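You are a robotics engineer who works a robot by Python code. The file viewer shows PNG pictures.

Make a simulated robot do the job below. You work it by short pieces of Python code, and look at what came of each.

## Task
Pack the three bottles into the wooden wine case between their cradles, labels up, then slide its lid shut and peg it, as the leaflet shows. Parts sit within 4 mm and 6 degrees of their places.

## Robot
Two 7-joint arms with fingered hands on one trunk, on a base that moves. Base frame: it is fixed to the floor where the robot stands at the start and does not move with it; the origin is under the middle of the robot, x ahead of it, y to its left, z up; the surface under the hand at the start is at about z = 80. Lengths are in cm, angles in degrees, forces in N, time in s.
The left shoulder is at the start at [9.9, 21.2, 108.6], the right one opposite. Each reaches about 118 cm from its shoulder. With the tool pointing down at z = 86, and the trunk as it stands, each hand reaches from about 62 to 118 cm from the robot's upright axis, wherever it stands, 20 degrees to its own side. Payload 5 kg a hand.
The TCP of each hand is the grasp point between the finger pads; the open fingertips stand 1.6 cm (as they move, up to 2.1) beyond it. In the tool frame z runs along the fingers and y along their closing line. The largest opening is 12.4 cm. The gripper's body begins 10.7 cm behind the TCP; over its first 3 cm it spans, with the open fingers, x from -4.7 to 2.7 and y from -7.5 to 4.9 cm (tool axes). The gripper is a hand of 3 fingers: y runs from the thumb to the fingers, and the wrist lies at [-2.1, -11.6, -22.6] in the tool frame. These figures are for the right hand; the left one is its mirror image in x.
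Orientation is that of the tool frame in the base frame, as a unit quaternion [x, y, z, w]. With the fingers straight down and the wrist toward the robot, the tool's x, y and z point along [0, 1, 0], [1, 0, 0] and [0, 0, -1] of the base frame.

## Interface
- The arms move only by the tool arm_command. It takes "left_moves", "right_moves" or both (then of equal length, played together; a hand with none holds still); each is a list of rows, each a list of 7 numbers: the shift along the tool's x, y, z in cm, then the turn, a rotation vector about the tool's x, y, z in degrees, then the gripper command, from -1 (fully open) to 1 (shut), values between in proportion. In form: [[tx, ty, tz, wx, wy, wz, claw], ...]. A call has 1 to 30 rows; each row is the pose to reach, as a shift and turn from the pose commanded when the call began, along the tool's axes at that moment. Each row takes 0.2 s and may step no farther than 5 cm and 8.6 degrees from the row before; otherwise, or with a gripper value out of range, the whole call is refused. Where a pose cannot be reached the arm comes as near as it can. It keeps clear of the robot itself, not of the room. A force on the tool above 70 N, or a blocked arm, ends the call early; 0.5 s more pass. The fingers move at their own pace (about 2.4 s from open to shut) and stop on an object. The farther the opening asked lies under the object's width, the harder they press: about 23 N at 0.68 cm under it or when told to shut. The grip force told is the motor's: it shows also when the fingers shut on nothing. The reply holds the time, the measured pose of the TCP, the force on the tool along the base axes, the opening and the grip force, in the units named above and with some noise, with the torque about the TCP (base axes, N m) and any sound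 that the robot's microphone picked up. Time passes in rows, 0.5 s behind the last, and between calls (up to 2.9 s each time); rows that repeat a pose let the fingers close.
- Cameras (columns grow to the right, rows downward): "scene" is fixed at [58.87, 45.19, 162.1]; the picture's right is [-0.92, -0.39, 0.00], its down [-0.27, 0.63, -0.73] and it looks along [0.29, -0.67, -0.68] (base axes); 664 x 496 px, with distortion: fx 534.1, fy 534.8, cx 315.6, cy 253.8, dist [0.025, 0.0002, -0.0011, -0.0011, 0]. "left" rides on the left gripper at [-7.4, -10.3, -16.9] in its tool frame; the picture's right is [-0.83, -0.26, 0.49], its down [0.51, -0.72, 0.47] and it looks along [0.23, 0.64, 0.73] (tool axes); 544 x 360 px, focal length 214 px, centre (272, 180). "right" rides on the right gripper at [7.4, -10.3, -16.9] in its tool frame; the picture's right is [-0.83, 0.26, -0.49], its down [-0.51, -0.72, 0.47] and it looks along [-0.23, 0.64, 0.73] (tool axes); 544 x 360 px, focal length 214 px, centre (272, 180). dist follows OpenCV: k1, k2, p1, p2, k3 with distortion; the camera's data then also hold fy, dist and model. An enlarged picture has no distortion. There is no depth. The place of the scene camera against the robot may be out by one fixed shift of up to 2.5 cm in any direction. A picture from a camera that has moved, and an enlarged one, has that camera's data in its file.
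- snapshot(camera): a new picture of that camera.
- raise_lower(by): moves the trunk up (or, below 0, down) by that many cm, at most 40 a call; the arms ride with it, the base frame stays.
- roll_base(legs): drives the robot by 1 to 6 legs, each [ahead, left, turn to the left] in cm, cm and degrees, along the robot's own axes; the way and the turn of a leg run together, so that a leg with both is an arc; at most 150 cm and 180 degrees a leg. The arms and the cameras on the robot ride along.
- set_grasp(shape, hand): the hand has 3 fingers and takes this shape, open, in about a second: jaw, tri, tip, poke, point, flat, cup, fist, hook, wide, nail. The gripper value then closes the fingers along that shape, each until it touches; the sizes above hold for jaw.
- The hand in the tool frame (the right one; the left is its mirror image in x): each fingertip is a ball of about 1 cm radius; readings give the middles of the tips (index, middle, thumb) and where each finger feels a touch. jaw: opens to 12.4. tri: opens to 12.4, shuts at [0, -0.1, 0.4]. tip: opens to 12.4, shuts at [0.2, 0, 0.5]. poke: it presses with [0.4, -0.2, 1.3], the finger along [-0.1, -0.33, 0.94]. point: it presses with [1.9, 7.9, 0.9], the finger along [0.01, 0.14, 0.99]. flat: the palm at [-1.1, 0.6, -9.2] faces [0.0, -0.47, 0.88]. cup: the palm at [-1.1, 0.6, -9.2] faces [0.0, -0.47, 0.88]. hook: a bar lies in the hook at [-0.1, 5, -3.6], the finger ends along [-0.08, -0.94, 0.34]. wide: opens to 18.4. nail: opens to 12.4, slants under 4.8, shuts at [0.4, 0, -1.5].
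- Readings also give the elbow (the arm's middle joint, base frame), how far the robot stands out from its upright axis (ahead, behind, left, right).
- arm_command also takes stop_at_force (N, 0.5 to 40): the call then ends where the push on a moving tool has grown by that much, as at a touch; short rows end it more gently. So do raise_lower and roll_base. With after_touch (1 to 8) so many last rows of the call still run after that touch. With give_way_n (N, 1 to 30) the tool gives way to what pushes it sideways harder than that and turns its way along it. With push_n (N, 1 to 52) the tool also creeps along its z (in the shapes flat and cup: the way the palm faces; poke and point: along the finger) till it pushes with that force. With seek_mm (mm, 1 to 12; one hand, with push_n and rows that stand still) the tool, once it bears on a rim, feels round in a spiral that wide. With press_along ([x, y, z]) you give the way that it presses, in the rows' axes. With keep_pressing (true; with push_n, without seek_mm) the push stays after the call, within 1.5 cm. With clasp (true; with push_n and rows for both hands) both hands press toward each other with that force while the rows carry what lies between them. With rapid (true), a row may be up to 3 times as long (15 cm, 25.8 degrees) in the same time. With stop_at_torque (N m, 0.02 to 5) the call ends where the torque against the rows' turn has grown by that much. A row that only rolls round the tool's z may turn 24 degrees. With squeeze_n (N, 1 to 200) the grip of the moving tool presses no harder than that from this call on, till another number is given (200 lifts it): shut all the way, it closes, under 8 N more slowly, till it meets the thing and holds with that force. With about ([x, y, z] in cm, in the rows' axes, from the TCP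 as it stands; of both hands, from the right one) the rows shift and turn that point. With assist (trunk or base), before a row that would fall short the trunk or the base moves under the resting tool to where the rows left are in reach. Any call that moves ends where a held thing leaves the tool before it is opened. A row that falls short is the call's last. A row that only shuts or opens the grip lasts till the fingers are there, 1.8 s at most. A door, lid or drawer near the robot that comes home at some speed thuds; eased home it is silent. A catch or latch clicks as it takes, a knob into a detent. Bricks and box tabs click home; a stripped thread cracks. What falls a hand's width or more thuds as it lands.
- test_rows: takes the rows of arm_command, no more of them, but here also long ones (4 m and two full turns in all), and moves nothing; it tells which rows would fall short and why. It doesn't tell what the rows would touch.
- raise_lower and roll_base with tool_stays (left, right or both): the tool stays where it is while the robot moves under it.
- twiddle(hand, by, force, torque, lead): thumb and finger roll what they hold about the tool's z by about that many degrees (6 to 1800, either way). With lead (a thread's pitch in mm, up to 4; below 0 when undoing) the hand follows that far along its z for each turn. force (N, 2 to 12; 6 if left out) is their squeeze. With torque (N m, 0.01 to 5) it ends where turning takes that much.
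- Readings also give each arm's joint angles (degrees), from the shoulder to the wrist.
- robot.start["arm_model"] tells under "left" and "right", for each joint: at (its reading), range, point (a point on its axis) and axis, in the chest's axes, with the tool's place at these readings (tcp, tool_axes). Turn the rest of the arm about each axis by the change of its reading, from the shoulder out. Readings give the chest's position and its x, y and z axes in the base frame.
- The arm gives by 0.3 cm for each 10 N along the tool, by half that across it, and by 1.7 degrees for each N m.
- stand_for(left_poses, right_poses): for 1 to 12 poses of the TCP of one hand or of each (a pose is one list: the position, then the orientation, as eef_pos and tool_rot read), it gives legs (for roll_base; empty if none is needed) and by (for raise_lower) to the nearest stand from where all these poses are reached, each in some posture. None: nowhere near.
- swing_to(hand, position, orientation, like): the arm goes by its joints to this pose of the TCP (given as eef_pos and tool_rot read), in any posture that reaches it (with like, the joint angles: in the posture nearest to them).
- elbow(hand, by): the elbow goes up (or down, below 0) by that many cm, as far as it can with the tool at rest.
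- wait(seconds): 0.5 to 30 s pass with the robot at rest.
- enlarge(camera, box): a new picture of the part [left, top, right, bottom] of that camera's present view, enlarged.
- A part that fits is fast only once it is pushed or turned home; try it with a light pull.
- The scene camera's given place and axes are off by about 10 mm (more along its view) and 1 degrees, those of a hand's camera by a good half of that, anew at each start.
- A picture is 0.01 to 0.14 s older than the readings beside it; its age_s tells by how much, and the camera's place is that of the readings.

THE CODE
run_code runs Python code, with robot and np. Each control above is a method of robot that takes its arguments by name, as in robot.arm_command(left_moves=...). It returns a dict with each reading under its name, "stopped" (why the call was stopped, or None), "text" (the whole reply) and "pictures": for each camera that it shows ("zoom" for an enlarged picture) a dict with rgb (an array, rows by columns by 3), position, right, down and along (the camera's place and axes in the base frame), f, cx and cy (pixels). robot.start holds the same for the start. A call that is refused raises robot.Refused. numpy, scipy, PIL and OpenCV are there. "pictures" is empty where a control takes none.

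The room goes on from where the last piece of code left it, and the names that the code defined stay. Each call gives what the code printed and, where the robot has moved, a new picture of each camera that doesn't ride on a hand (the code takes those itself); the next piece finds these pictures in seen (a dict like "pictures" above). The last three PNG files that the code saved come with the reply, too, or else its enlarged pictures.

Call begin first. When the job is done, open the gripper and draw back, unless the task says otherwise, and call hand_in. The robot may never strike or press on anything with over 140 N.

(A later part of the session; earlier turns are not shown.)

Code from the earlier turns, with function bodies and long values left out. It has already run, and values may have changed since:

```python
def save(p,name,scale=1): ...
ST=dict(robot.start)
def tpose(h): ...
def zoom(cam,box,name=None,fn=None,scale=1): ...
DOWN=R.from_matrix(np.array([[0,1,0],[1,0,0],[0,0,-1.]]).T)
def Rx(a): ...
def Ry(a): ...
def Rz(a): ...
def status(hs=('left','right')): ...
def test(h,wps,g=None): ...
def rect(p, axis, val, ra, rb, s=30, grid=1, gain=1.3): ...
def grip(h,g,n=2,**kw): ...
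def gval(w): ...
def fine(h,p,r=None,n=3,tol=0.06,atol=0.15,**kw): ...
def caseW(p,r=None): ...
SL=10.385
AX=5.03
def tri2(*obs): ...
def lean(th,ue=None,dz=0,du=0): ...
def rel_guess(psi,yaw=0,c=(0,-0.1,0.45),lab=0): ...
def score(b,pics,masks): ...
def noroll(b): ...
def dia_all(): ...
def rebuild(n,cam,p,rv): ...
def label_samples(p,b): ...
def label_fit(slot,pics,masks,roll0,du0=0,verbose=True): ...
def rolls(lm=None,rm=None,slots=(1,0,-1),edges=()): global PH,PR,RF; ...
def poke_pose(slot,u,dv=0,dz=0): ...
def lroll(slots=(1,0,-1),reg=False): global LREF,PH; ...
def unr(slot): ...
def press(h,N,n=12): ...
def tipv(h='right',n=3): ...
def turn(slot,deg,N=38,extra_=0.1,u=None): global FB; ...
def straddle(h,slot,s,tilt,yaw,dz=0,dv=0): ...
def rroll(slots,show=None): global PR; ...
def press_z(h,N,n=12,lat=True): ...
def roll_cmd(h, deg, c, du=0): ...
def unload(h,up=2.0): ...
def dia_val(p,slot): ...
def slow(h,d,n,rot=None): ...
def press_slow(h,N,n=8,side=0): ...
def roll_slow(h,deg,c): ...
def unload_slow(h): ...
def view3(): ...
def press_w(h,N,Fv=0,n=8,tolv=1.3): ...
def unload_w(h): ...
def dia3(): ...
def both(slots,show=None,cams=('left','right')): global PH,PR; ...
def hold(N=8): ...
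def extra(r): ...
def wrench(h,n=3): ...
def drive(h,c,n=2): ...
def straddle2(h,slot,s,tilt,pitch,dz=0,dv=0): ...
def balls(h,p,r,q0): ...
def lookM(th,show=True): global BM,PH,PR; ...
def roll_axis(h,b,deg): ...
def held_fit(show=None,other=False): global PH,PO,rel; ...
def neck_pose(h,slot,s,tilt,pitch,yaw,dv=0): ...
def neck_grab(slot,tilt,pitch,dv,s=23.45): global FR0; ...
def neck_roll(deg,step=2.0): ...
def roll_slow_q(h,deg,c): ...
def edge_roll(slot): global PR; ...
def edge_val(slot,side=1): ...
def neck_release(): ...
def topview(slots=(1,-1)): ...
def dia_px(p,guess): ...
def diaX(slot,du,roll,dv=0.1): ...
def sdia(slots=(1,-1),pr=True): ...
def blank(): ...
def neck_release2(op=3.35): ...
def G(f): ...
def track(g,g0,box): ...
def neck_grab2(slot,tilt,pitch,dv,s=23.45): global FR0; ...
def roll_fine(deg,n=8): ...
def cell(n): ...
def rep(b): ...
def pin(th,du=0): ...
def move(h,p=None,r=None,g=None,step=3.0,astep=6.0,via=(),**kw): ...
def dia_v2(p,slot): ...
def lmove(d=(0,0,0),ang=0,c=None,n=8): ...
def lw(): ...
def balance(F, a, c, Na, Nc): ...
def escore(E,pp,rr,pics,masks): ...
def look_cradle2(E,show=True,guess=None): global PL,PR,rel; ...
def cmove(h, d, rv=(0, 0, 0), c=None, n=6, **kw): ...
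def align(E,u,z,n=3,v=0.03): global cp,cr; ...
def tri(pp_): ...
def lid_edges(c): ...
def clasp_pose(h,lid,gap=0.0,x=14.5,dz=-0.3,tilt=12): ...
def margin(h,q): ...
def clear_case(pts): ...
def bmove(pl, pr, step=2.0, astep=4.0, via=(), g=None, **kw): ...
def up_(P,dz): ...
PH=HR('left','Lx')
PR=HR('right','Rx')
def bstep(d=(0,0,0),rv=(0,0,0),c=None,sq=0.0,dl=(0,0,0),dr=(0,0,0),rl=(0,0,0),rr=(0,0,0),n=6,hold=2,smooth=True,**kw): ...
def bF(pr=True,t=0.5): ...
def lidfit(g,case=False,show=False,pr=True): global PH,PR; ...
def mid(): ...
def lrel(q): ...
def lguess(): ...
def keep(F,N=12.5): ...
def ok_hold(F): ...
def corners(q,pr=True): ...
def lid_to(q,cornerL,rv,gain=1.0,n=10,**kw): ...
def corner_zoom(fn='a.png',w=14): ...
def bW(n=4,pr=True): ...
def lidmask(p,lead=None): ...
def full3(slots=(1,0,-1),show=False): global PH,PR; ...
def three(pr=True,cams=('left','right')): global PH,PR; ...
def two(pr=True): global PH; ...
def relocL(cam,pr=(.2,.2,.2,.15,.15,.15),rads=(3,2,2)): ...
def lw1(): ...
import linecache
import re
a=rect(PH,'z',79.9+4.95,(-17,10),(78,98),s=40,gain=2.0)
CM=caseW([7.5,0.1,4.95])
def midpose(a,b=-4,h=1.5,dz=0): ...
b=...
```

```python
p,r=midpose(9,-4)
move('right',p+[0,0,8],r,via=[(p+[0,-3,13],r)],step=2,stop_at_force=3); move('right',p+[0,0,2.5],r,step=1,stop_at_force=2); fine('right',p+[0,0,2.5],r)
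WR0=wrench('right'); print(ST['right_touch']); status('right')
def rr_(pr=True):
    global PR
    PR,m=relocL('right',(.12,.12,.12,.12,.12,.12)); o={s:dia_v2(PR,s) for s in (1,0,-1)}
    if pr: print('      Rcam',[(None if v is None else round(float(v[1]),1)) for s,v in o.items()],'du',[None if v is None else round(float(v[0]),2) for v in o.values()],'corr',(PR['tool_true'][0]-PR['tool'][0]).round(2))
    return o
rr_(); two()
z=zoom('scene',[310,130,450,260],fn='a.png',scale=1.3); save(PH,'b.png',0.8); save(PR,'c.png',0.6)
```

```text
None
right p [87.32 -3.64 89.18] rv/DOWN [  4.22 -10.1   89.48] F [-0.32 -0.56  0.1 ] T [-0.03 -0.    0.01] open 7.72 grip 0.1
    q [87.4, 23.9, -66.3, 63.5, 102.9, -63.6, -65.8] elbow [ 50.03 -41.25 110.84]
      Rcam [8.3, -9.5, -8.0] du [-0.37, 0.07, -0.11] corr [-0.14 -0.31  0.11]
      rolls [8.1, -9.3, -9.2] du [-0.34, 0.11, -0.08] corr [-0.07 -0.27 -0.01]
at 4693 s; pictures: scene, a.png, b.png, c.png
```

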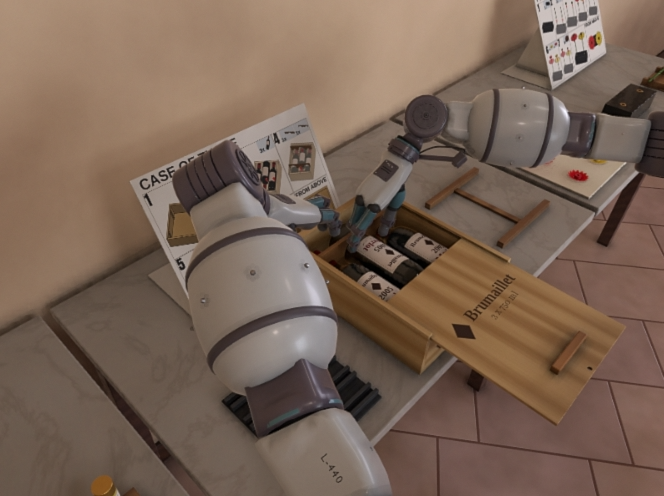

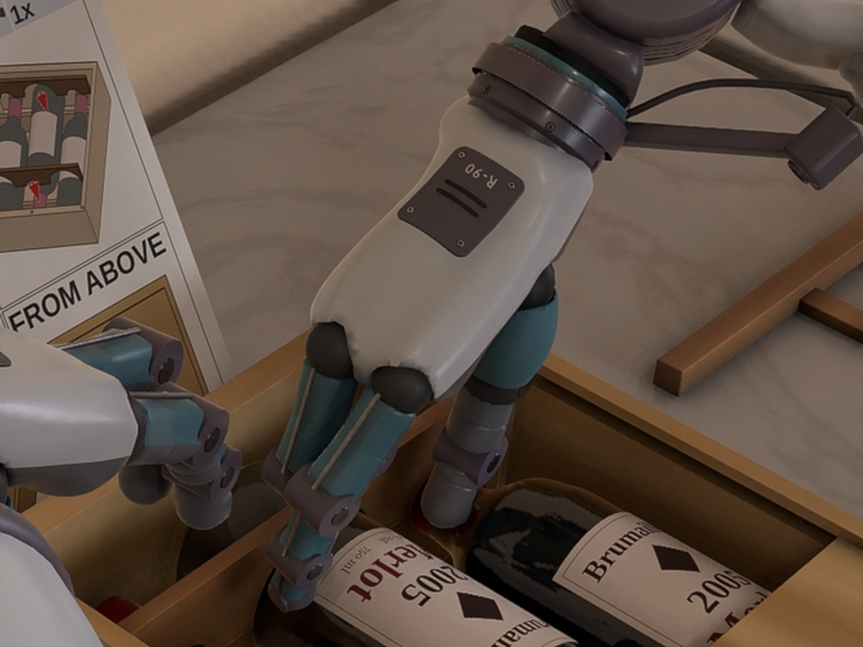

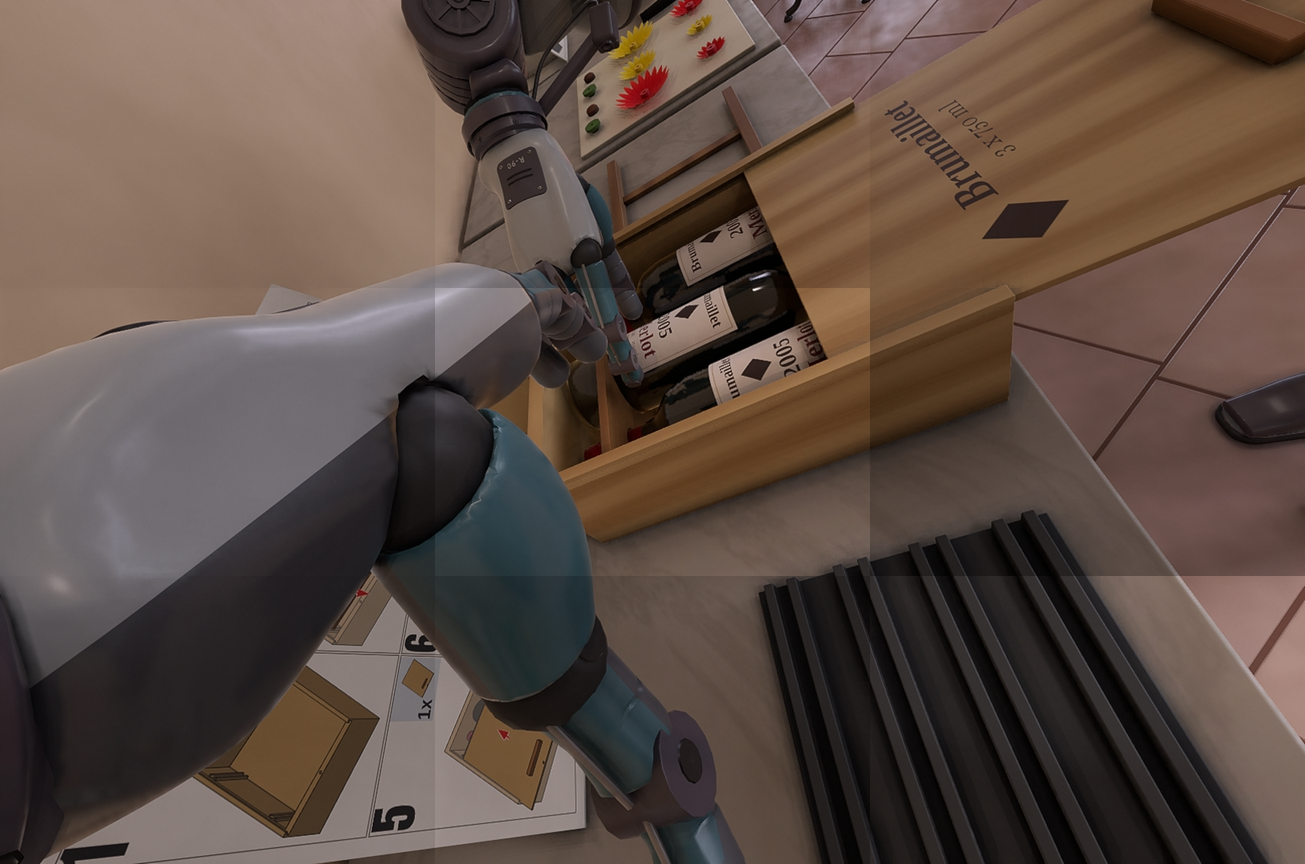

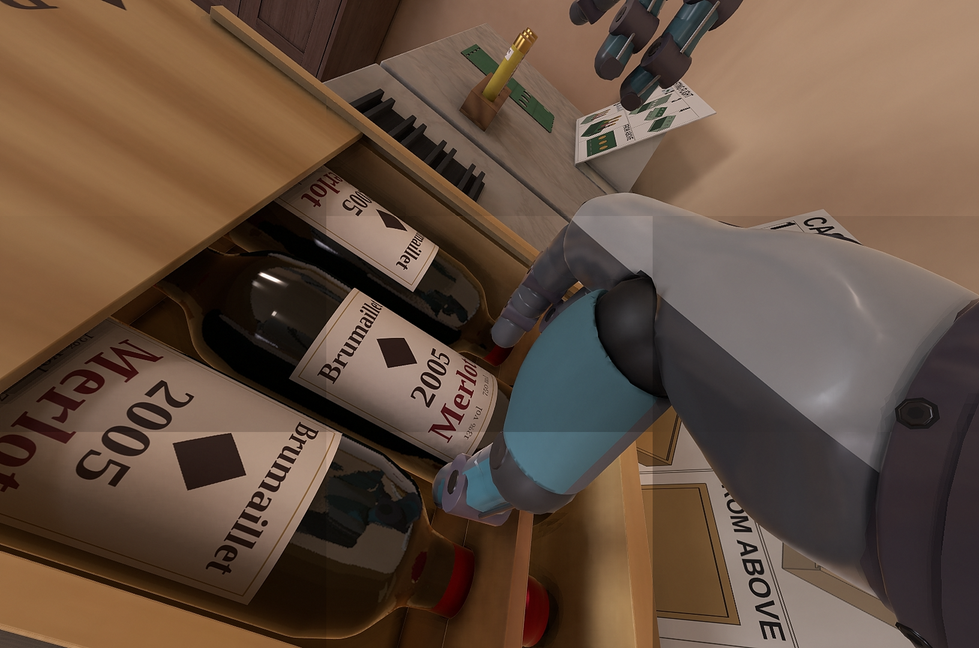

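```python
CM=caseW([7.5,0.1,4.95])+[0.12,0.2,-0.08]
def rw(n=1):
    w=wrench('right',n); F=w[0]-WR0[0]; T=w[1]-WR0[1]; p,r=tpose('right')
    Tc=T+np.cross(p-CM,F)
    print('   F',F.round(1),'T about axis %.1f'%Tc[0],'p',(w[2]).round(2),'rx %.1f'%np.degrees(np.arcsin(r.apply([0,0,1])[1])),'open',ST['right_opening'],ST['right_grip_force'],ST['right_touch']); return F,Tc[0]
p,r=midpose(9,-4); fine('right',p+[0,0,2.5],r)
for dz in (1.7,1.0,0.5,0):
    res=move('right',p+[0,0,dz],r,step=0.3,stop_at_force=1.5); F,T=rw()
    if np.linalg.norm(F)>1.2: break
z=zoom('scene',[320,190,410,280],fn='a.png',scale=1.3); rr_(); blank()
```

```text
F [-0.  -0.3 -0.1] T about axis 5.5 p [87.43 -3.38 88.59] rx 9.1 open 7.72 0.1 None
  >> stopped in row 5 (right hand): the force on the tool changed by as much as was asked; the commanded pose now lies on the row's line, as far along as the tool got
STOPPED: stopped in row 5 (right hand): the force on the tool changed by as much as was asked; the commanded pose now lies on the row's line, as far along as the tool got
   F [0.5 1.  0.3] T about axis -3.0 p [87.31 -3.54 87.67] rx 9.1 open 7.43 0.1 [None, None, [0.53, -6.05, 0.58]]
  >> stopped in row 2 (right hand): the force on the tool changed by as much as was asked; the commanded pose now lies on the row's line, as far along as the tool got
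STOPPED: stopped in row 2 (right hand): the force on the tool changed by as much as was asked; the commanded pose now lies on the row's line, as far along as the tool got
   F [1.6 1.1 1. ] T about axis -1.6 p [87.34 -3.59 87.66] rx 8.9 open 7.8 0.1 [None, None, [0.41, -6.14, 0.65]]
      Rcam [7.8, -9.4, -8.4] du [-0.37, 0.07, -0.11] corr [-0.14 -0.23  0.12]
at 4701 s; pictures: scene, a.png, z.png
```

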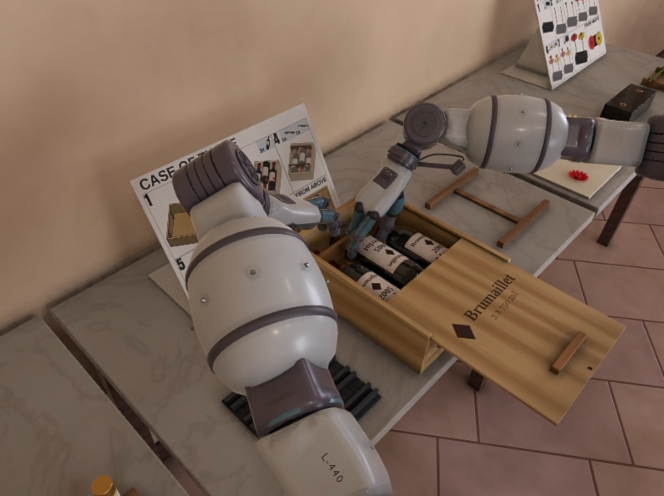

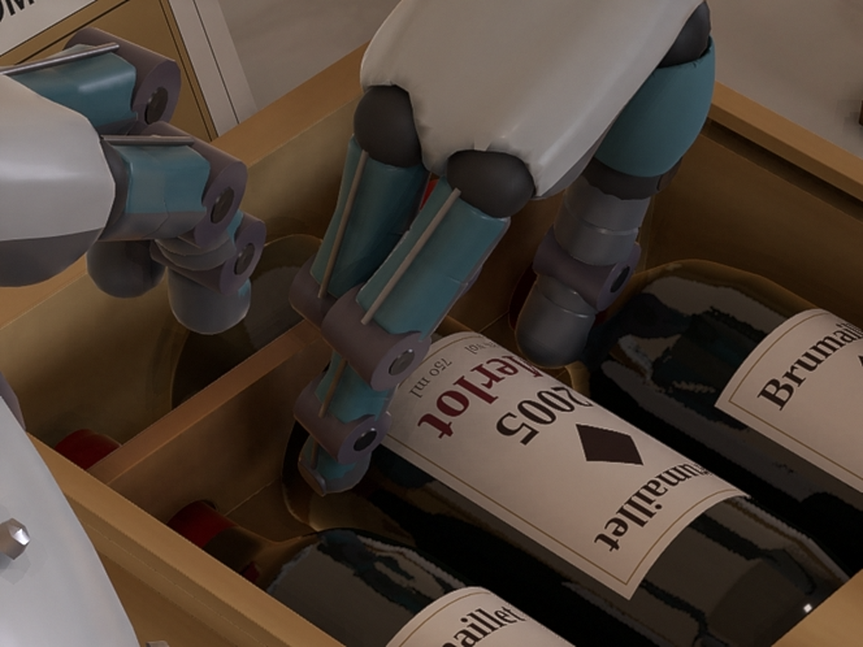

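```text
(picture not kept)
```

```python
cmove('right',[0.2,0.15,0.4],n=4); grip('right',gval(7.2),3)
CM=caseW([8.0,0.1,4.95])+[0.12,0.2,-0.08]
p,r=midpose(9,-4); fine('right',p+[0,0,1.5],r); rw()
for dz in (1.0,0.6,0.3,0):
    res=move('right',p+[0,0,dz],r,step=0.2,stop_at_force=1.5); F,T=rw()
    if np.linalg.norm(F)>1.2 or ST['right_touch']: break
z=zoom('scene',[320,190,410,280],fn='a.png',scale=1.3); rr_(); blank()
```

```text
right opening 7.24 grip 0.0 tips [[0.02, 4.63, 0.44], [-1.3, -0.43, -5.72], [-0.1, -4.74, 0.34]] 
   F [ 0.1 -0.3  0.3] T about axis 5.3 p [87.83 -3.38 88.23] rx 9.0 open 7.21 0.0 None
   F [ 0.3  0.2 -0.2] T about axis 2.2 p [87.93 -3.52 87.78] rx 8.9 open 7.21 0.0 None
   F [-0.1  0.1  0. ] T about axis 4.3 p [88.   -3.51 87.3 ] rx 8.8 open 7.21 0.0 None
   F [-0.  -0.4 -0.3] T about axis 4.2 p [87.82 -3.42 86.99] rx 8.8 open 7.21 0.1 None
   F [0.1 0.  0.1] T about axis 2.4 p [88.   -3.39 86.79] rx 9.2 open 7.21 0.1 None
      Rcam [7.6, -9.5, -8.2] du [-0.38, 0.05, -0.12] corr [-0.13 -0.32  0.08]
at 4713 s; pictures: scene, a.png, z.png
```

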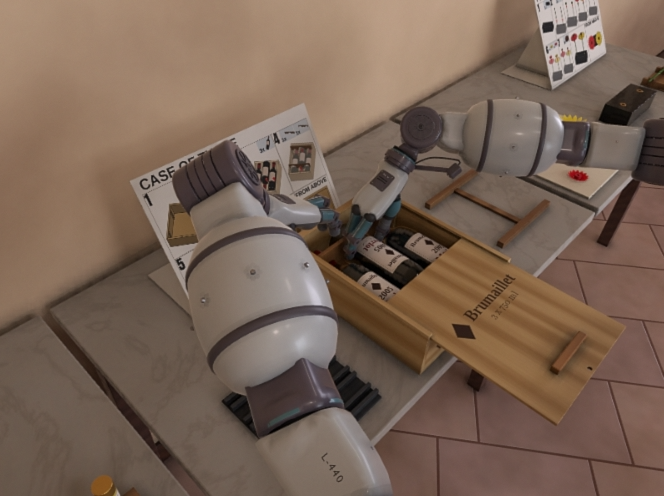

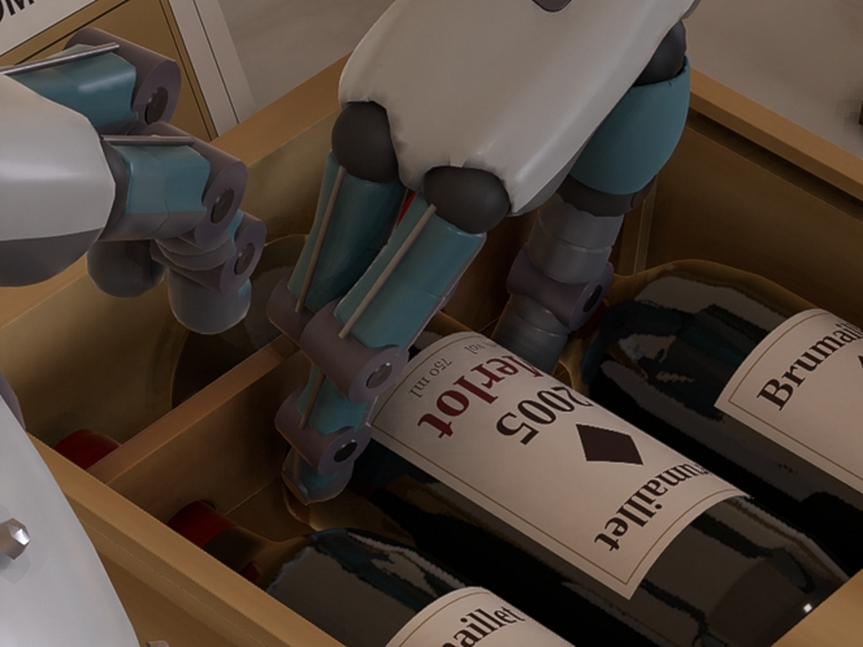

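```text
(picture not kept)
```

```python
WR0=wrench('right')
for h in (1.2,0.9,0.6):
    p,r=midpose(9,-4,h)
    res=move('right',p,r,step=0.15,stop_at_force=1.5); F,T=rw()
    if np.linalg.norm(F)>1.2 or ST['right_touch']: break
```

```text
F [ 0.1 -0.2 -0.1] T about axis 3.6 p [87.97 -3.41 86.62] rx 8.9 open 7.21 0.0 None
  >> stopped in row 6 (right hand): the force on the tool changed by as much as was asked; the commanded pose now lies on the row's line, as far along as the tool got
STOPPED: stopped in row 6 (right hand): the force on the tool changed by as much as was asked; the commanded pose now lies on the row's line, as far along as the tool got
   F [-0.3 -0.6 -0. ] T about axis 0.5 p [87.69 -3.39 86.12] rx 9.2 open 7.16 0.1 [None, None, [-0.02, -3.73, 0.47]]
at 4719 s; pictures: scene
```

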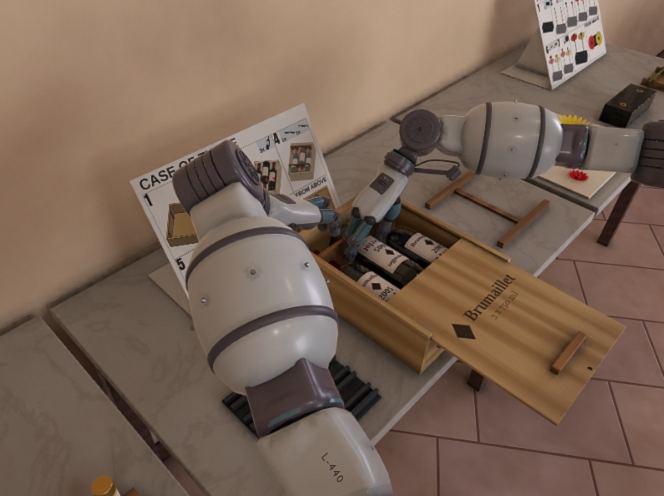

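```python
p,r=midpose(9,-4,1.25); fine('right',p+[0,-0.05,0],r); rw()
grip('right',gval(6.4),3,squeeze_n=8); F,T=rw()
for i in range(3):
    cmove('right',np.clip(F*[0.03,0.04,0.02],-.15,.15),n=3); F,T=rw()
    if np.linalg.norm(F)<0.8: break
grip('right',gval(5.5),4,squeeze_n=22); F,T=rw()
for i in range(3):
    cmove('right',np.clip(F*[0.03,0.04,0.02],-.15,.15),n=3); F,T=rw()
    if np.linalg.norm(F)<0.8: break
rr_(); print(ST['right_fingertips']); blank()
```

```text
F [ 0.2 -0.2 -0.2] T about axis 1.6 p [87.78 -3.33 86.54] rx 9.2 open 7.17 0.1 None
right opening 6.52 grip 4.1 tips [[0.02, 4.19, 0.44], [-1.26, -0.33, -6.5], [0.02, -4.44, 0.39]] 
   F [ 1.4 -1.4  0.4] T about axis 0.1 p [87.72 -3.35 86.56] rx 9.1 open 6.45 3.7 [[-0.04, 3.35, 0.6], None, [0.0, -3.71, 0.83]]
   F [ 0.7 -1.   0.8] T about axis 6.9 p [87.93 -3.55 86.32] rx 9.1 open 6.47 4.1 [[0.01, 3.41, 0.68], None, [0.0, -3.57, 0.83]]
   F [ 0.6 -1.  -0.4] T about axis 0.0 p [87.96 -3.56 86.3 ] rx 9.1 open 6.47 3.2 [[0.01, 3.41, 0.59], None, [0.03, -3.58, 0.81]]
   F [-0.1 -0.1  0.4] T about axis -1.3 p [87.92 -3.46 86.44] rx 9.1 open 6.47 3.0 [[0.05, 3.43, 0.55], None, [-0.07, -3.56, 0.76]]
right opening 6.11 grip 20.6 tips [[-0.02, 4.03, 0.47], [-1.35, -0.27, -7.16], [-0.02, -4.14, 0.37]] 
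   F [-0.1 -0.4  0.7] T about axis -1.1 p [87.89 -3.47 86.46] rx 9.2 open 6.1 18.7 [[0.01, 3.33, 0.56], None, [0.01, -3.47, 0.74]]
   F [-1.  -0.5  1. ] T about axis -4.7 p [87.89 -3.47 86.47] rx 9.1 open 6.05 18.0 [[-0.02, 3.43, 0.64], None, [0.0, -3.47, 0.72]]
   F [-1.8  0.5 -0.1] T about axis -0.5 p [87.91 -3.5  86.48] rx 9.1 open 6.05 18.6 [[-0.03, 3.35, 0.61], None, [-0.06, -3.51, 0.66]]
   F [-0.3 -0.2 -0.2] T about axis -3.6 p [87.91 -3.48 86.49] rx 9.1 open 6.06 18.2 [[0.03, 3.46, 0.64], None, [0.03, -3.53, 0.68]]
      Rcam [7.5, -9.7, -8.3] du [-0.31, 0.13, -0.05] corr [-0.1  -0.32  0.07]
[[0.02, 4.05, 0.47], [-1.35, -0.27, -7.16], [-0.02, -4.14, 0.37]]
at 4735 s; pictures: scene, z.png
```

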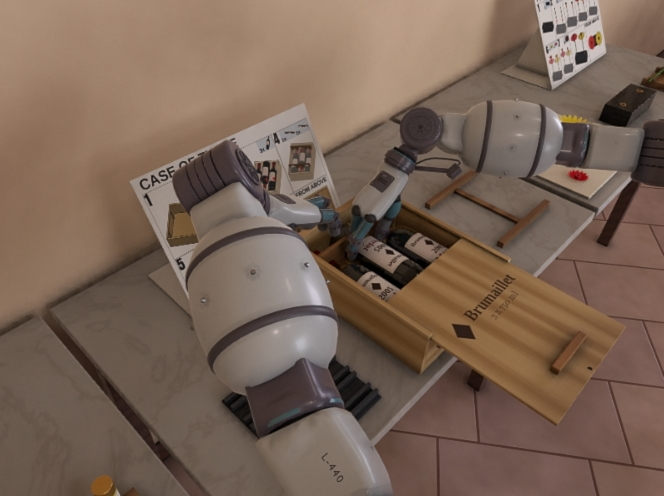

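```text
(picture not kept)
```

```python
for i in range(9):
    Fp=F
    cmove('right',[np.clip(F[0]*0.02,-.05,.05),np.clip(F[1]*0.02,-.05,.05),0.12],n=4); F,T=rw(2)
    if F[2]<-10.5 or (F[2]<-7 and F[2]>Fp[2]-0.5): break
rr_(); print(ST['right_fingertips']); blank()
```

```text
F [ 1.3  1.  -1.7] T about axis 2.4 p [87.81 -3.55 86.53] rx 9.1 open 6.03 18.5 [[-0.07, 3.39, 0.6], None, [-0.04, -3.47, 0.74]]
   F [ 0.1  0.1 -4.2] T about axis 2.1 p [87.85 -3.6  86.59] rx 9.2 open 6.03 17.9 [[0.03, 3.36, 0.55], None, [0.0, -3.5, 0.69]]
   F [-1.   0.3 -6.3] T about axis -1.2 p [87.97 -3.62 86.62] rx 9.1 open 6.01 16.5 [[0.14, 3.29, 0.57], None, [-0.01, -3.54, 0.69]]
   F [-0.3 -0.5 -6.1] T about axis -1.1 p [87.93 -3.47 86.82] rx 9.1 open 5.92 14.5 [[-0.08, 3.25, 0.53], None, [-0.01, -3.53, 0.78]]
   F [ 0.9 -0.1 -5.1] T about axis -2.3 p [87.81 -3.46 86.98] rx 9.1 open 5.81 10.3 [[0.06, 3.23, 0.69], None, [0.04, -3.37, 0.69]]
   F [ 0.9 -0.4 -5.5] T about axis 0.7 p [87.83 -3.5  87.  ] rx 9.1 open 5.79 10.2 [[0.01, 3.22, 0.65], None, [0.02, -3.39, 0.73]]
   F [ 0.8  0.7 -4.3] T about axis 1.8 p [87.88 -3.59 87.24] rx 9.1 open 5.75 7.5 [[-0.01, 3.2, 0.68], None, [0.03, -3.3, 0.75]]
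   F [ 0.5  0.1 -3. ] T about axis 0.2 p [87.9  -3.53 87.35] rx 9.1 open 5.7 6.5 [[-0.02, 3.07, 0.7], None, [0.03, -3.24, 0.7]]
   F [-0.  -0.  -2.4] T about axis 5.3 p [87.85 -3.54 87.6 ] rx 9.2 open 5.59 3.4 [[-0.04, 3.07, 0.9], None, [-0.02, -3.14, 0.75]]
      Rcam [None, -10.9, -7.3] du [None, 0.2, 0.01] corr [-0.01 -0.17 -0.04]
[[-0.07, 3.68, 0.54], [-1.35, -0.34, -7.0], [0.02, -3.89, 0.43]]
at 4757 s; pictures: scene, z.png
```

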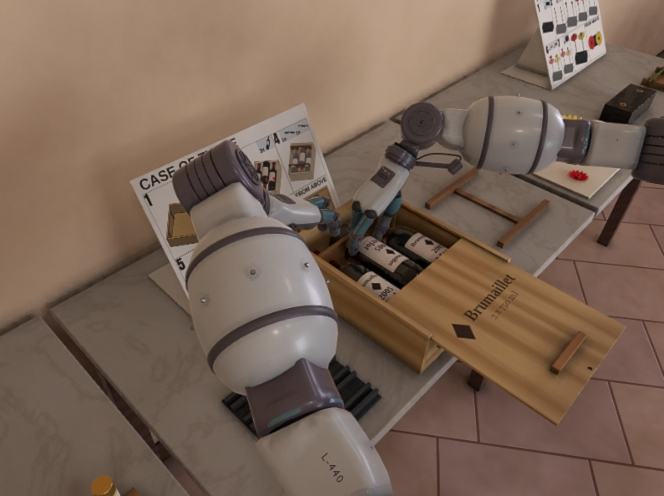

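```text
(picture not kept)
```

```python
grip('right',gval(7.4),3,squeeze_n=200)
CM=caseW([8.0,0.1,4.95])+[0.12,0.17,-0.08]
p,r=midpose(9,-10,1.8); move('right',p,r,step=0.3,astep=2,stop_at_force=2); fine('right',p,r); WR0=wrench('right'); rw()
for h in (1.3,0.9,0.6,0.3):
    p,r=midpose(9,-10,h)
    res=move('right',p,r,step=0.15,stop_at_force=2); F,T=rw()
    if np.linalg.norm(F)>1.2 or res['stopped']: break
z=zoom('scene',[320,190,410,280],fn='a.png',scale=1.3); blank()
```

```text
right opening 7.67 grip 0.1 tips [[0.01, 4.65, 0.46], [-1.31, -0.39, -5.72], [-0.03, -4.8, 0.41]] 
   F [ 0.2  0.4 -0.2] T about axis 0.8 p [87.79 -3.47 87.04] rx 8.5 open 7.67 0.0 None
   F [0.1 0.4 0.3] T about axis -1.7 p [87.93 -3.41 86.51] rx 8.9 open 7.67 0.1 None
   F [0.9 1.7 0.3] T about axis -5.6 p [87.8  -3.3  86.16] rx 8.9 open 7.33 0.0 [None, None, [0.89, -6.22, -1.74]]
at 4769 s; pictures: scene, a.png, z.png
```

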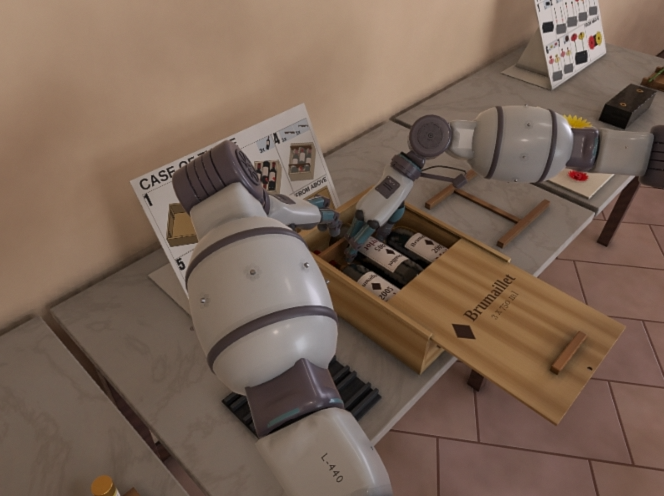

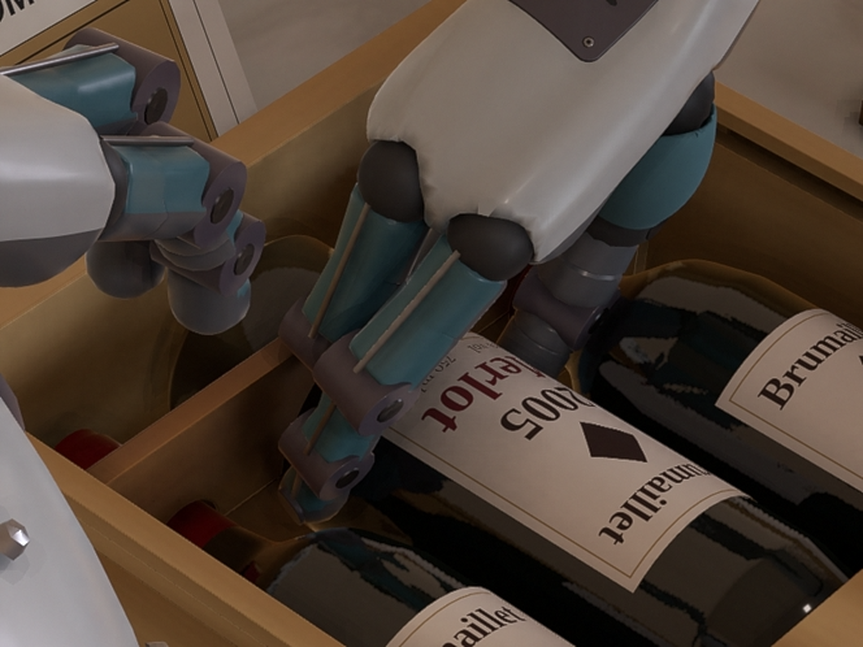

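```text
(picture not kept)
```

```python
CM=caseW([8.35,0.1,4.95])+[0.12,0.12,-0.08]
p,r=midpose(7,-9,1.1); move('right',p,r,step=0.2,astep=1,stop_at_force=3); grip('right',gval(7.1),3); rw()
for h in (0.8,0.55,0.3):
    p,r=midpose(7,-9,h)
    res=move('right',p,r,step=0.15,stop_at_force=2); F,T=rw()
    if np.linalg.norm(F)>1.2 or res['stopped']: break
z=zoom('scene',[320,190,410,280],fn='a.png',scale=1.3); blank()
```

```text
right opening 7.14 grip 0.1 tips [[0.02, 4.47, 0.48], [-1.31, -0.39, -5.72], [-0.06, -4.56, 0.44]] 
   F [-0.4  0.6  0.1] T about axis -0.2 p [88.25 -3.6  86.31] rx 7.1 open 7.17 0.1 [[-0.01, 3.68, 0.71], None, None]
  >> stopped in row 5 (right hand): the force on the tool changed by as much as was asked; the commanded pose now lies on the row's line, as far along as the tool got
STOPPED: stopped in row 5 (right hand): the force on the tool changed by as much as was asked; the commanded pose now lies on the row's line, as far along as the tool got
   F [-0.1  0.5  0.4] T about axis 0.0 p [88.17 -3.4  86.24] rx 6.7 open 7.11 0.1 [None, [-2.22, 3.89, -2.63], None]
at 4774 s; pictures: scene, a.png, z.png
```

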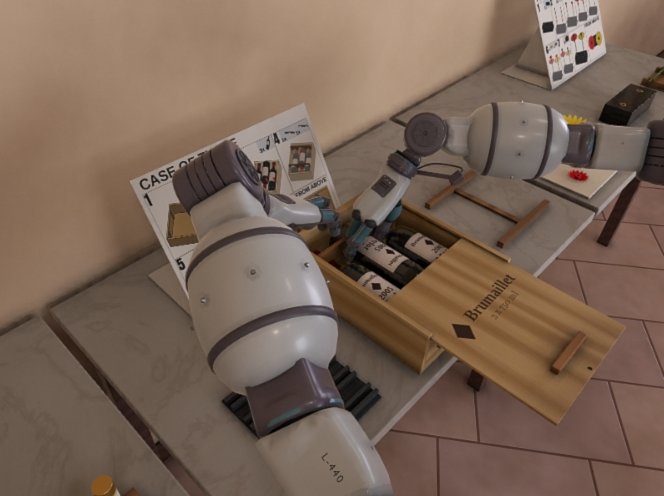

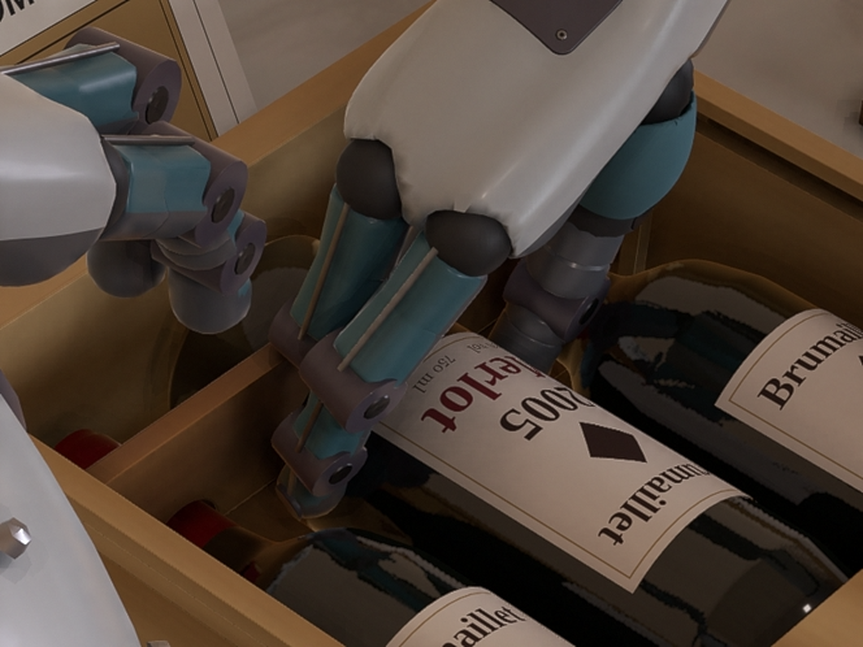

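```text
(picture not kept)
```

```python
CM=caseW([8.3,0.1,4.95])+[0.12,0.14,-0.08]
p,r=midpose(11,-9,1.2); move('right',p,r,step=0.2,astep=1,stop_at_force=3); fine('right',p,r); F,T=rw()
grip('right',gval(6.0),3,squeeze_n=6); F,T=rw()
for i in range(2):
    cmove('right',np.clip(F*[0.03,0.04,0.02],-.15,.15),n=3); F,T=rw()
grip('right',1,4,squeeze_n=30); F,T=rw()
for i in range(2):
    cmove('right',np.clip(F*[0.03,0.04,0.02],-.15,.15),n=3); F,T=rw()
rr_(); print(ST['right_fingertips']); blank()
```

```text
F [-0.2 -0.1 -0.3] T about axis -0.1 p [88.22 -3.53 86.48] rx 11.0 open 7.12 0.0 None
right opening 6.42 grip 6.2 tips [[0.02, 4.19, 0.52], [-1.26, -0.41, -6.76], [-0.04, -4.24, 0.39]] 
   F [0.4 0.2 0.2] T about axis -4.5 p [88.23 -3.54 86.46] rx 10.9 open 6.42 6.1 [[0.03, 3.34, 0.58], None, [0.06, -3.49, 0.79]]
   F [ 0.6 -0.2 -0.1] T about axis -0.9 p [88.23 -3.54 86.46] rx 10.9 open 6.42 5.9 [[-0.02, 3.47, 0.58], None, [0.07, -3.5, 0.81]]
   F [ 0.5 -0.3 -0.5] T about axis 0.8 p [88.23 -3.54 86.47] rx 11.0 open 6.42 5.8 [[0.02, 3.4, 0.57], None, [0.11, -3.51, 0.79]]
right opening 6.04 grip 23.1 tips [[-0.01, 4.01, 0.53], [-1.32, -0.23, -7.15], [-0.01, -4.21, 0.38]] 
   F [0.7 0.2 0.9] T about axis -3.1 p [88.24 -3.54 86.5 ] rx 11.0 open 6.04 22.8 [[-0.07, 3.4, 0.6], None, [0.1, -3.46, 0.66]]
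   F [1.4 0.1 1.1] T about axis -6.5 p [88.24 -3.54 86.5 ] rx 11.0 open 6.04 23.0 [[-0.03, 3.4, 0.6], None, [0.07, -3.48, 0.69]]
   F [-0.9 -1.   0.4] T about axis -4.0 p [88.36 -3.58 86.59] rx 10.9 open 6.05 22.8 [[-0.07, 3.45, 0.55], None, [0.05, -3.47, 0.71]]
      Rcam [27.0, -12.2, -9.2] du [-0.08, 0.18, 0.03] corr [-0.09 -0.24 -0.  ]
[[-0.01, 4.01, 0.53], [-1.32, -0.23, -7.15], [0.19, -4.19, 0.4]]
at 4787 s; pictures: scene, z.png
```

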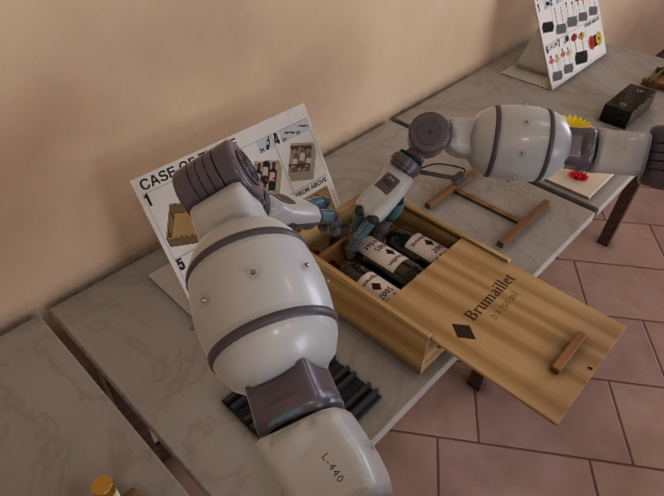

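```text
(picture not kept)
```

```python
sdia((1,0,-1))
for i in range(3):
    cmove('right',[np.clip(F[0]*0.02,-.05,.05),np.clip(F[1]*0.02,-.05,.05),0.1],n=4); F,T=rw(2)
    if F[2]<-4: break
sdia((1,0,-1))
LOG=[]
for i in range(6):
    p0,r0=tpose('right'); c=p0+r0.apply([0,-0.1,0.5])-Rx(np.degrees(np.arcsin(r0.apply([0,0,1])[1]))).apply([0,0,1.3])
    cmove('right',[np.clip(F[0]*0.02,-.05,.05),np.clip(F[1]*0.02,-.08,.08),np.clip((F[2]+4.5)*0.025,-.08,.08)],(-1.2,0,0),c=c,n=5); F,T=rw(2); o=sdia((1,0,-1)); LOG.append((F,T,o))
    if abs(T)>40 or ST['right_touch'][1] is not None: break
blank()
```

```text
scene {1: (-0.16, 9.1, 1681), 0: (0.35, -13.6, 929), -1: (0.1, -9.6, 939)}
   F [-0.6 -0.2  0.1] T about axis -3.2 p [88.37 -3.59 86.61] rx 11.0 open 6.04 22.3 [[0.02, 3.31, 0.65], None, [0.15, -3.51, 0.75]]
   F [-0.4  0.3 -4.9] T about axis -0.7 p [88.25 -3.59 86.65] rx 10.9 open 6.0 23.6 [[0.09, 3.4, 0.59], None, [0.16, -3.5, 0.73]]
   scene {1: (-0.16, 9.1, 1683), 0: (0.36, -14.9, 917), -1: (0.1, -9.6, 939)}
   F [-0.   0.2 -2.6] T about axis -0.7 p [88.24 -3.51 86.65] rx 10.0 open 6.0 23.0 [[0.1, 3.39, 0.59], None, [0.08, -3.5, 0.7]]
   scene {1: (-0.16, 9.1, 1681), 0: (0.35, -13.2, 944), -1: (0.1, -9.6, 939)}
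   F [ 0.2 -0.1 -2.2] T about axis -2.1 p [88.23 -3.52 86.68] rx 8.5 open 5.95 23.1 [[-0.02, 3.46, 0.59], None, [0.07, -3.31, 0.63]]
   scene {1: (-0.16, 9.1, 1680), 0: (0.35, -12.4, 970), -1: (0.1, -9.6, 939)}
   F [-0.1  0.9 -4.1] T about axis 4.2 p [88.34 -3.55 86.6 ] rx 7.5 open 5.93 22.7 [[0.04, 3.45, 0.6], None, [0.13, -3.34, 0.73]]
   scene {1: (-0.16, 9.1, 1683), 0: (0.35, -12.0, 982), -1: (0.11, -9.6, 931)}
   F [-0.3 -0.1 -7. ] T about axis 2.8 p [88.38 -3.48 86.62] rx 6.2 open 5.92 23.0 [[0.19, 3.4, 0.61], None, [0.06, -3.44, 0.66]]
   scene {1: (-0.16, 9.1, 1681), 0: (0.37, -10.2, 1013), -1: (0.11, -9.5, 931)}
   F [-0.6  1.1 -4.7] T about axis 6.8 p [88.32 -3.43 86.63] rx 4.8 open 5.92 22.9 [[-0.04, 3.35, 0.57], None, [0.09, -3.34, 0.71]]
   scene {1: (-0.16, 9.1, 1679), 0: (0.37, -9.1, 1036), -1: (0.11, -9.6, 932)}
   F [-0.8  1.1 -4.5] T about axis 6.2 p [88.29 -3.4  86.72] rx 3.8 open 5.88 23.0 [[0.0, 3.35, 0.59], None, [0.11, -3.45, 0.74]]
   scene {1: (-0.16, 9.0, 1681), 0: (0.37, -7.5, 1068), -1: (0.11, -9.6, 931)}
at 4808 s; pictures: scene, z.png
```

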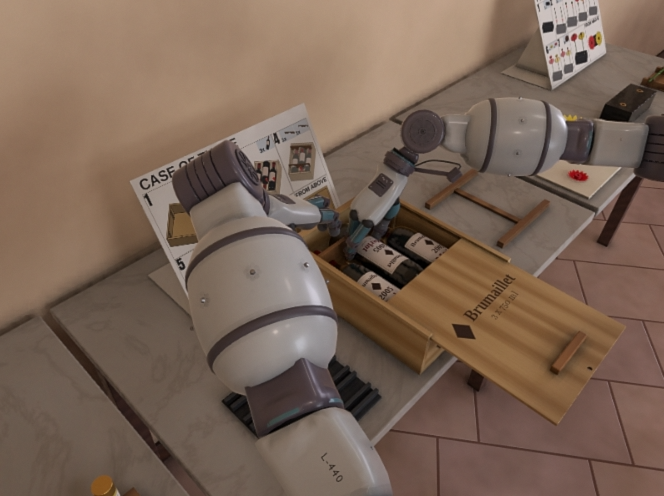

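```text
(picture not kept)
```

```python
def turnmid(da,Fz=-4.5):
    global F,T
    p0,r0=tpose('right'); c=p0+r0.apply([0,-0.1,0.5])-Rx(np.degrees(np.arcsin(r0.apply([0,0,1])[1]))).apply([0,0,1.4])
    cmove('right',[np.clip(F[0]*0.02,-.05,.05),np.clip(F[1]*0.02,-.08,.08),np.clip((F[2]-Fz)*0.025,-.08,.08)],(-da,0,0),c=c,n=5); F,T=rw(2); o=sdia((1,0,-1)); LOG.append((F,T,o)); return o
for i in range(7):
    o=turnmid(1.1)
    if abs(T)>40 or ST['right_touch'][1] is not None or (0 in o and o[0][1]>-1): break
blank()
```

```text
F [-1.   1.  -2.5] T about axis 8.9 p [88.31 -3.36 86.73] rx 2.7 open 5.88 23.7 [[0.08, 3.41, 0.55], None, [0.14, -3.38, 0.77]]
   scene {1: (-0.15, 9.0, 1680), 0: (0.38, -6.4, 1087), -1: (0.11, -9.6, 930)}
   F [ 0.7 -0.9 -4.2] T about axis 8.0 p [88.36 -3.33 86.76] rx 1.9 open 5.84 22.7 [[-0.02, 3.38, 0.56], None, [0.1, -3.38, 0.68]]
   scene {1: (-0.16, 9.1, 1681), 0: (0.35, -5.3, 1116), -1: (0.1, -9.6, 936)}
   F [ 1.3  0.5 -2.9] T about axis 6.7 p [88.34 -3.31 86.74] rx 0.7 open 5.83 23.1 [[0.02, 3.42, 0.56], None, [0.09, -3.45, 0.71]]
   scene {1: (-0.16, 9.1, 1678), 0: (0.31, -4.1, 1147), -1: (0.1, -9.6, 936)}
   F [ 1.  -1.4 -4.9] T about axis 5.6 p [88.27 -3.15 86.73] rx -0.1 open 5.83 22.4 [[0.05, 3.52, 0.57], None, [0.14, -3.37, 0.73]]
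   scene {1: (-0.16, 9.1, 1682), 0: (0.31, -3.2, 1162), -1: (0.1, -9.5, 935)}
   F [-1.   0.4 -5.1] T about axis 6.1 p [88.25 -3.14 86.81] rx -1.5 open 5.83 23.3 [[0.09, 3.27, 0.74], None, [0.18, -3.45, 0.65]]
   scene {1: (-0.16, 9.1, 1683), 0: (0.33, -2.0, 1189), -1: (0.11, -9.5, 929)}
   F [-0.4  0.2 -2.8] T about axis 6.3 p [88.23 -3.11 86.8 ] rx -2.8 open 5.79 23.2 [[0.14, 3.4, 0.61], None, [0.07, -3.35, 0.62]]
   scene {1: (-0.16, 9.1, 1680), 0: (0.32, -0.8, 1226), -1: (0.11, -9.5, 929)}
at 4823 s; pictures: scene, z.png
```

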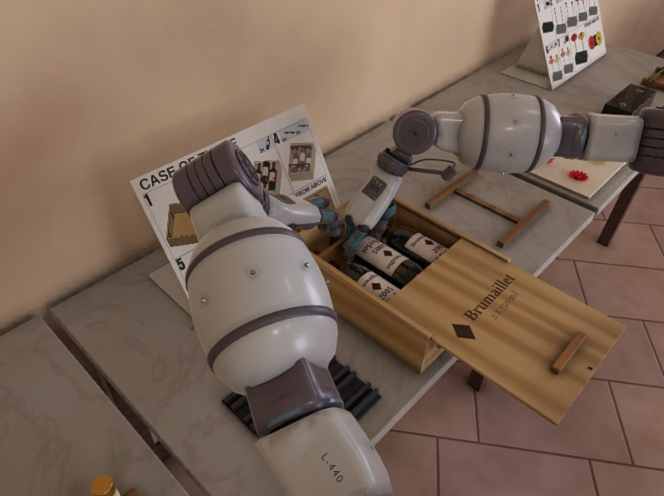

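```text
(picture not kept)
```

```python
o=turnmid(1.0)
cmove('right',[-0.15,0,0],n=5); F,T=rw(2); sdia((1,0,-1))
for i in range(5):
    o=turnmid(np.clip(-T*0.06,-.4,.4),Fz=0)
    if np.linalg.norm(F)<0.8 and abs(T)<2.5: break
blank()
```

```text
F [-1.1  1.  -5. ] T about axis 4.5 p [88.26 -3.21 86.78] rx -3.4 open 5.79 22.9 [[-0.03, 3.4, 0.6], [-2.06, 3.16, -2.76], [0.09, -3.43, 0.78]]
   scene {1: (-0.16, 9.1, 1680), 0: (0.33, -0.3, 1234), -1: (0.11, -9.5, 929)}
   F [ 2.5 -0.2 -2.2] T about axis 3.8 p [88.2  -3.17 86.77] rx -3.5 open 5.77 23.3 [[0.03, 3.42, 0.55], None, [0.1, -3.51, 0.66]]
   scene {1: (-0.16, 9.1, 1682), 0: (0.3, -0.1, 1238), -1: (0.1, -9.5, 935)}
   F [ 2.4 -0.3 -2. ] T about axis 3.0 p [88.19 -3.18 86.78] rx -3.5 open 5.77 23.0 [[0.06, 3.42, 0.57], None, [0.08, -3.41, 0.66]]
   scene {1: (-0.16, 9.1, 1683), 0: (0.3, -0.1, 1237), -1: (0.1, -9.5, 935)}
   F [ 0.2  0.  -2.1] T about axis 3.6 p [88.22 -3.18 86.78] rx -3.5 open 5.77 22.8 [[-0.05, 3.43, 0.62], None, [0.02, -3.44, 0.72]]
   scene {1: (-0.16, 9.1, 1681), 0: (0.31, -0.1, 1237), -1: (0.1, -9.6, 936)}
   F [0.5 0.8 0.3] T about axis 4.7 p [88.21 -3.19 86.77] rx -3.5 open 5.81 23.7 [[-0.01, 3.43, 0.55], None, [0.11, -3.43, 0.7]]
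   scene {1: (-0.17, 9.1, 1678), 0: (0.3, -0.3, 1236), -1: (0.1, -9.6, 935)}
   F [ 1.8 -1.3  0.9] T about axis -4.4 p [88.18 -3.19 86.77] rx -2.9 open 5.79 22.5 [[-0.04, 3.45, 0.57], None, [0.02, -3.37, 0.73]]
   scene {1: (-0.17, 9.1, 1684), 0: (0.29, -0.7, 1225), -1: (0.1, -9.5, 935)}
   F [ 0.7 -0.6  2.8] T about axis -1.9 p [88.19 -3.21 86.76] rx -2.9 open 5.79 23.0 [[-0.01, 3.39, 0.59], None, [0.01, -3.42, 0.61]]
   scene {1: (-0.16, 9.1, 1683), 0: (0.3, -0.9, 1225), -1: (0.1, -9.5, 936)}
at 4841 s; pictures: scene, z.png
```

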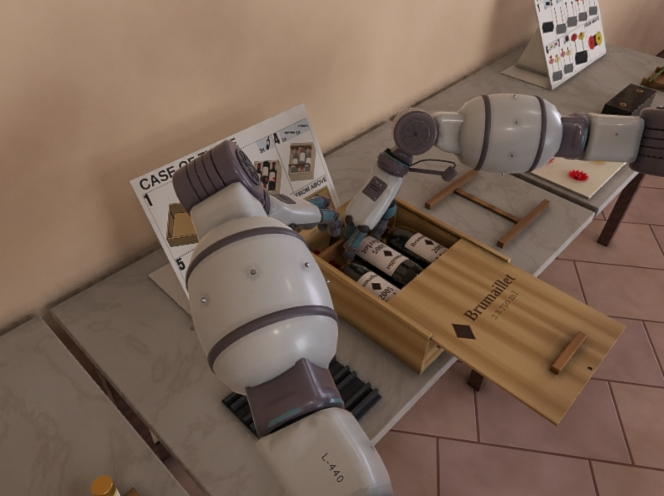

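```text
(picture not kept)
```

```python
cmove('right',[0,0,0.06],n=3); F,T=rw(2)
for sq in (14,8,4,1.5):
    grip('right',1,4,squeeze_n=sq); F,T=rw(2); sdia((1,0,-1))
    cmove('right',np.clip(F*[0.02,0.025,0.025],-.06,.06),n=3)
grip('right',gval(7.3),4,squeeze_n=200); F,T=rw(); 
for i in range(3): sdia((1,0,-1)); robot.wait(seconds=2)
blank()
```

```text
F [-0.1 -0.5  0.1] T about axis -0.1 p [88.24 -3.19 86.78] rx -2.9 open 5.79 23.0 [[-0.03, 3.47, 0.55], None, [0.11, -3.42, 0.7]]
right opening 5.89 grip 14.4 tips [[0.08, 4.13, 0.52], [-1.32, -0.23, -7.15], [0.1, -4.09, 0.38]] 
   F [-0.4 -0.6  0.7] T about axis 0.9 p [88.23 -3.18 86.81] rx -2.9 open 5.91 13.5 [[0.03, 3.32, 0.75], None, [0.1, -3.4, 0.71]]
   scene {1: (-0.16, 9.1, 1681), 0: (0.31, -1.0, 1225), -1: (0.1, -9.5, 936)}
right opening 5.98 grip 8.2 tips [[0.08, 4.13, 0.52], [-1.32, -0.23, -7.15], [0.01, -4.2, 0.44]] 
   F [-0.6  0.1  0.6] T about axis 2.6 p [88.22 -3.18 86.8 ] rx -2.9 open 6.03 7.9 [[0.01, 3.24, 0.65], None, [0.16, -3.42, 0.66]]
   scene {1: (-0.16, 9.1, 1683), 0: (0.31, -1.4, 1216), -1: (0.1, -9.5, 935)}
right opening 6.18 grip 4.3 tips [[-0.07, 4.15, 0.54], [-1.28, -0.4, -6.83], [0.01, -4.2, 0.44]] 
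   F [-0.9  0.2 -1.6] T about axis 0.8 p [88.23 -3.08 86.86] rx -2.8 open 6.22 3.6 [[-0.02, 3.35, 0.65], None, [0.11, -3.37, 0.72]]
   scene {1: (-0.16, 9.1, 1681), 0: (0.32, -0.4, 1229), -1: (0.1, -9.5, 936)}
right opening 6.3 grip 1.9 tips [[-0.07, 4.15, 0.54], [-1.3, -0.39, -6.36], [-0.03, -4.25, 0.41]] 
   F [-0.9  0.1  0.2] T about axis 3.8 p [88.21 -3.08 86.87] rx -2.9 open 6.31 1.4 [[-0.01, 3.29, 0.61], None, [0.16, -3.43, 0.76]]
   scene {1: (-0.16, 9.1, 1682), 0: (0.31, -1.1, 1222), -1: (0.1, -9.5, 935)}
right opening 7.45 grip 0.0 tips [[0.02, 4.6, 0.51], [-1.31, -0.39, -5.89], [0.05, -4.72, 0.35]] 
   F [0.  0.2 0. ] T about axis -0.7 p [88.13 -3.06 86.84] rx -2.9 open 7.45 0.0 None
   scene {1: (-0.16, 9.1, 1681), 0: (0.32, -4.5, 1177), -1: (0.1, -9.5, 936)}
   scene {1: (-0.16, 9.1, 1682), 0: (0.32, -4.5, 1178), -1: (0.1, -9.5, 936)}
   scene {1: (-0.16, 9.1, 1681), 0: (0.32, -4.5, 1177), -1: (0.1, -9.5, 936)}
at 4864 s; pictures: scene, z.png
```

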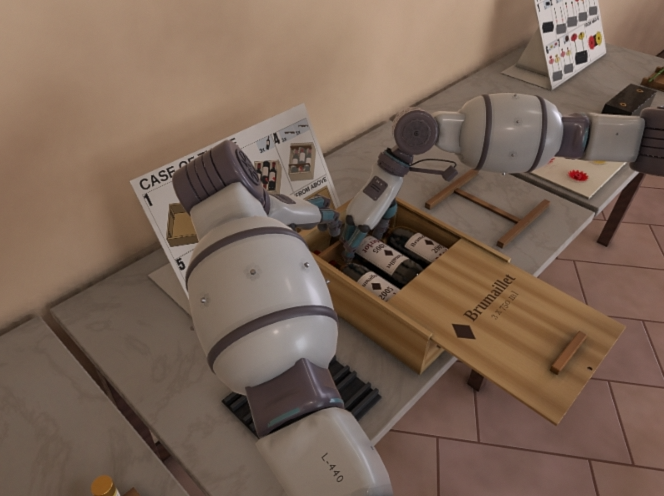

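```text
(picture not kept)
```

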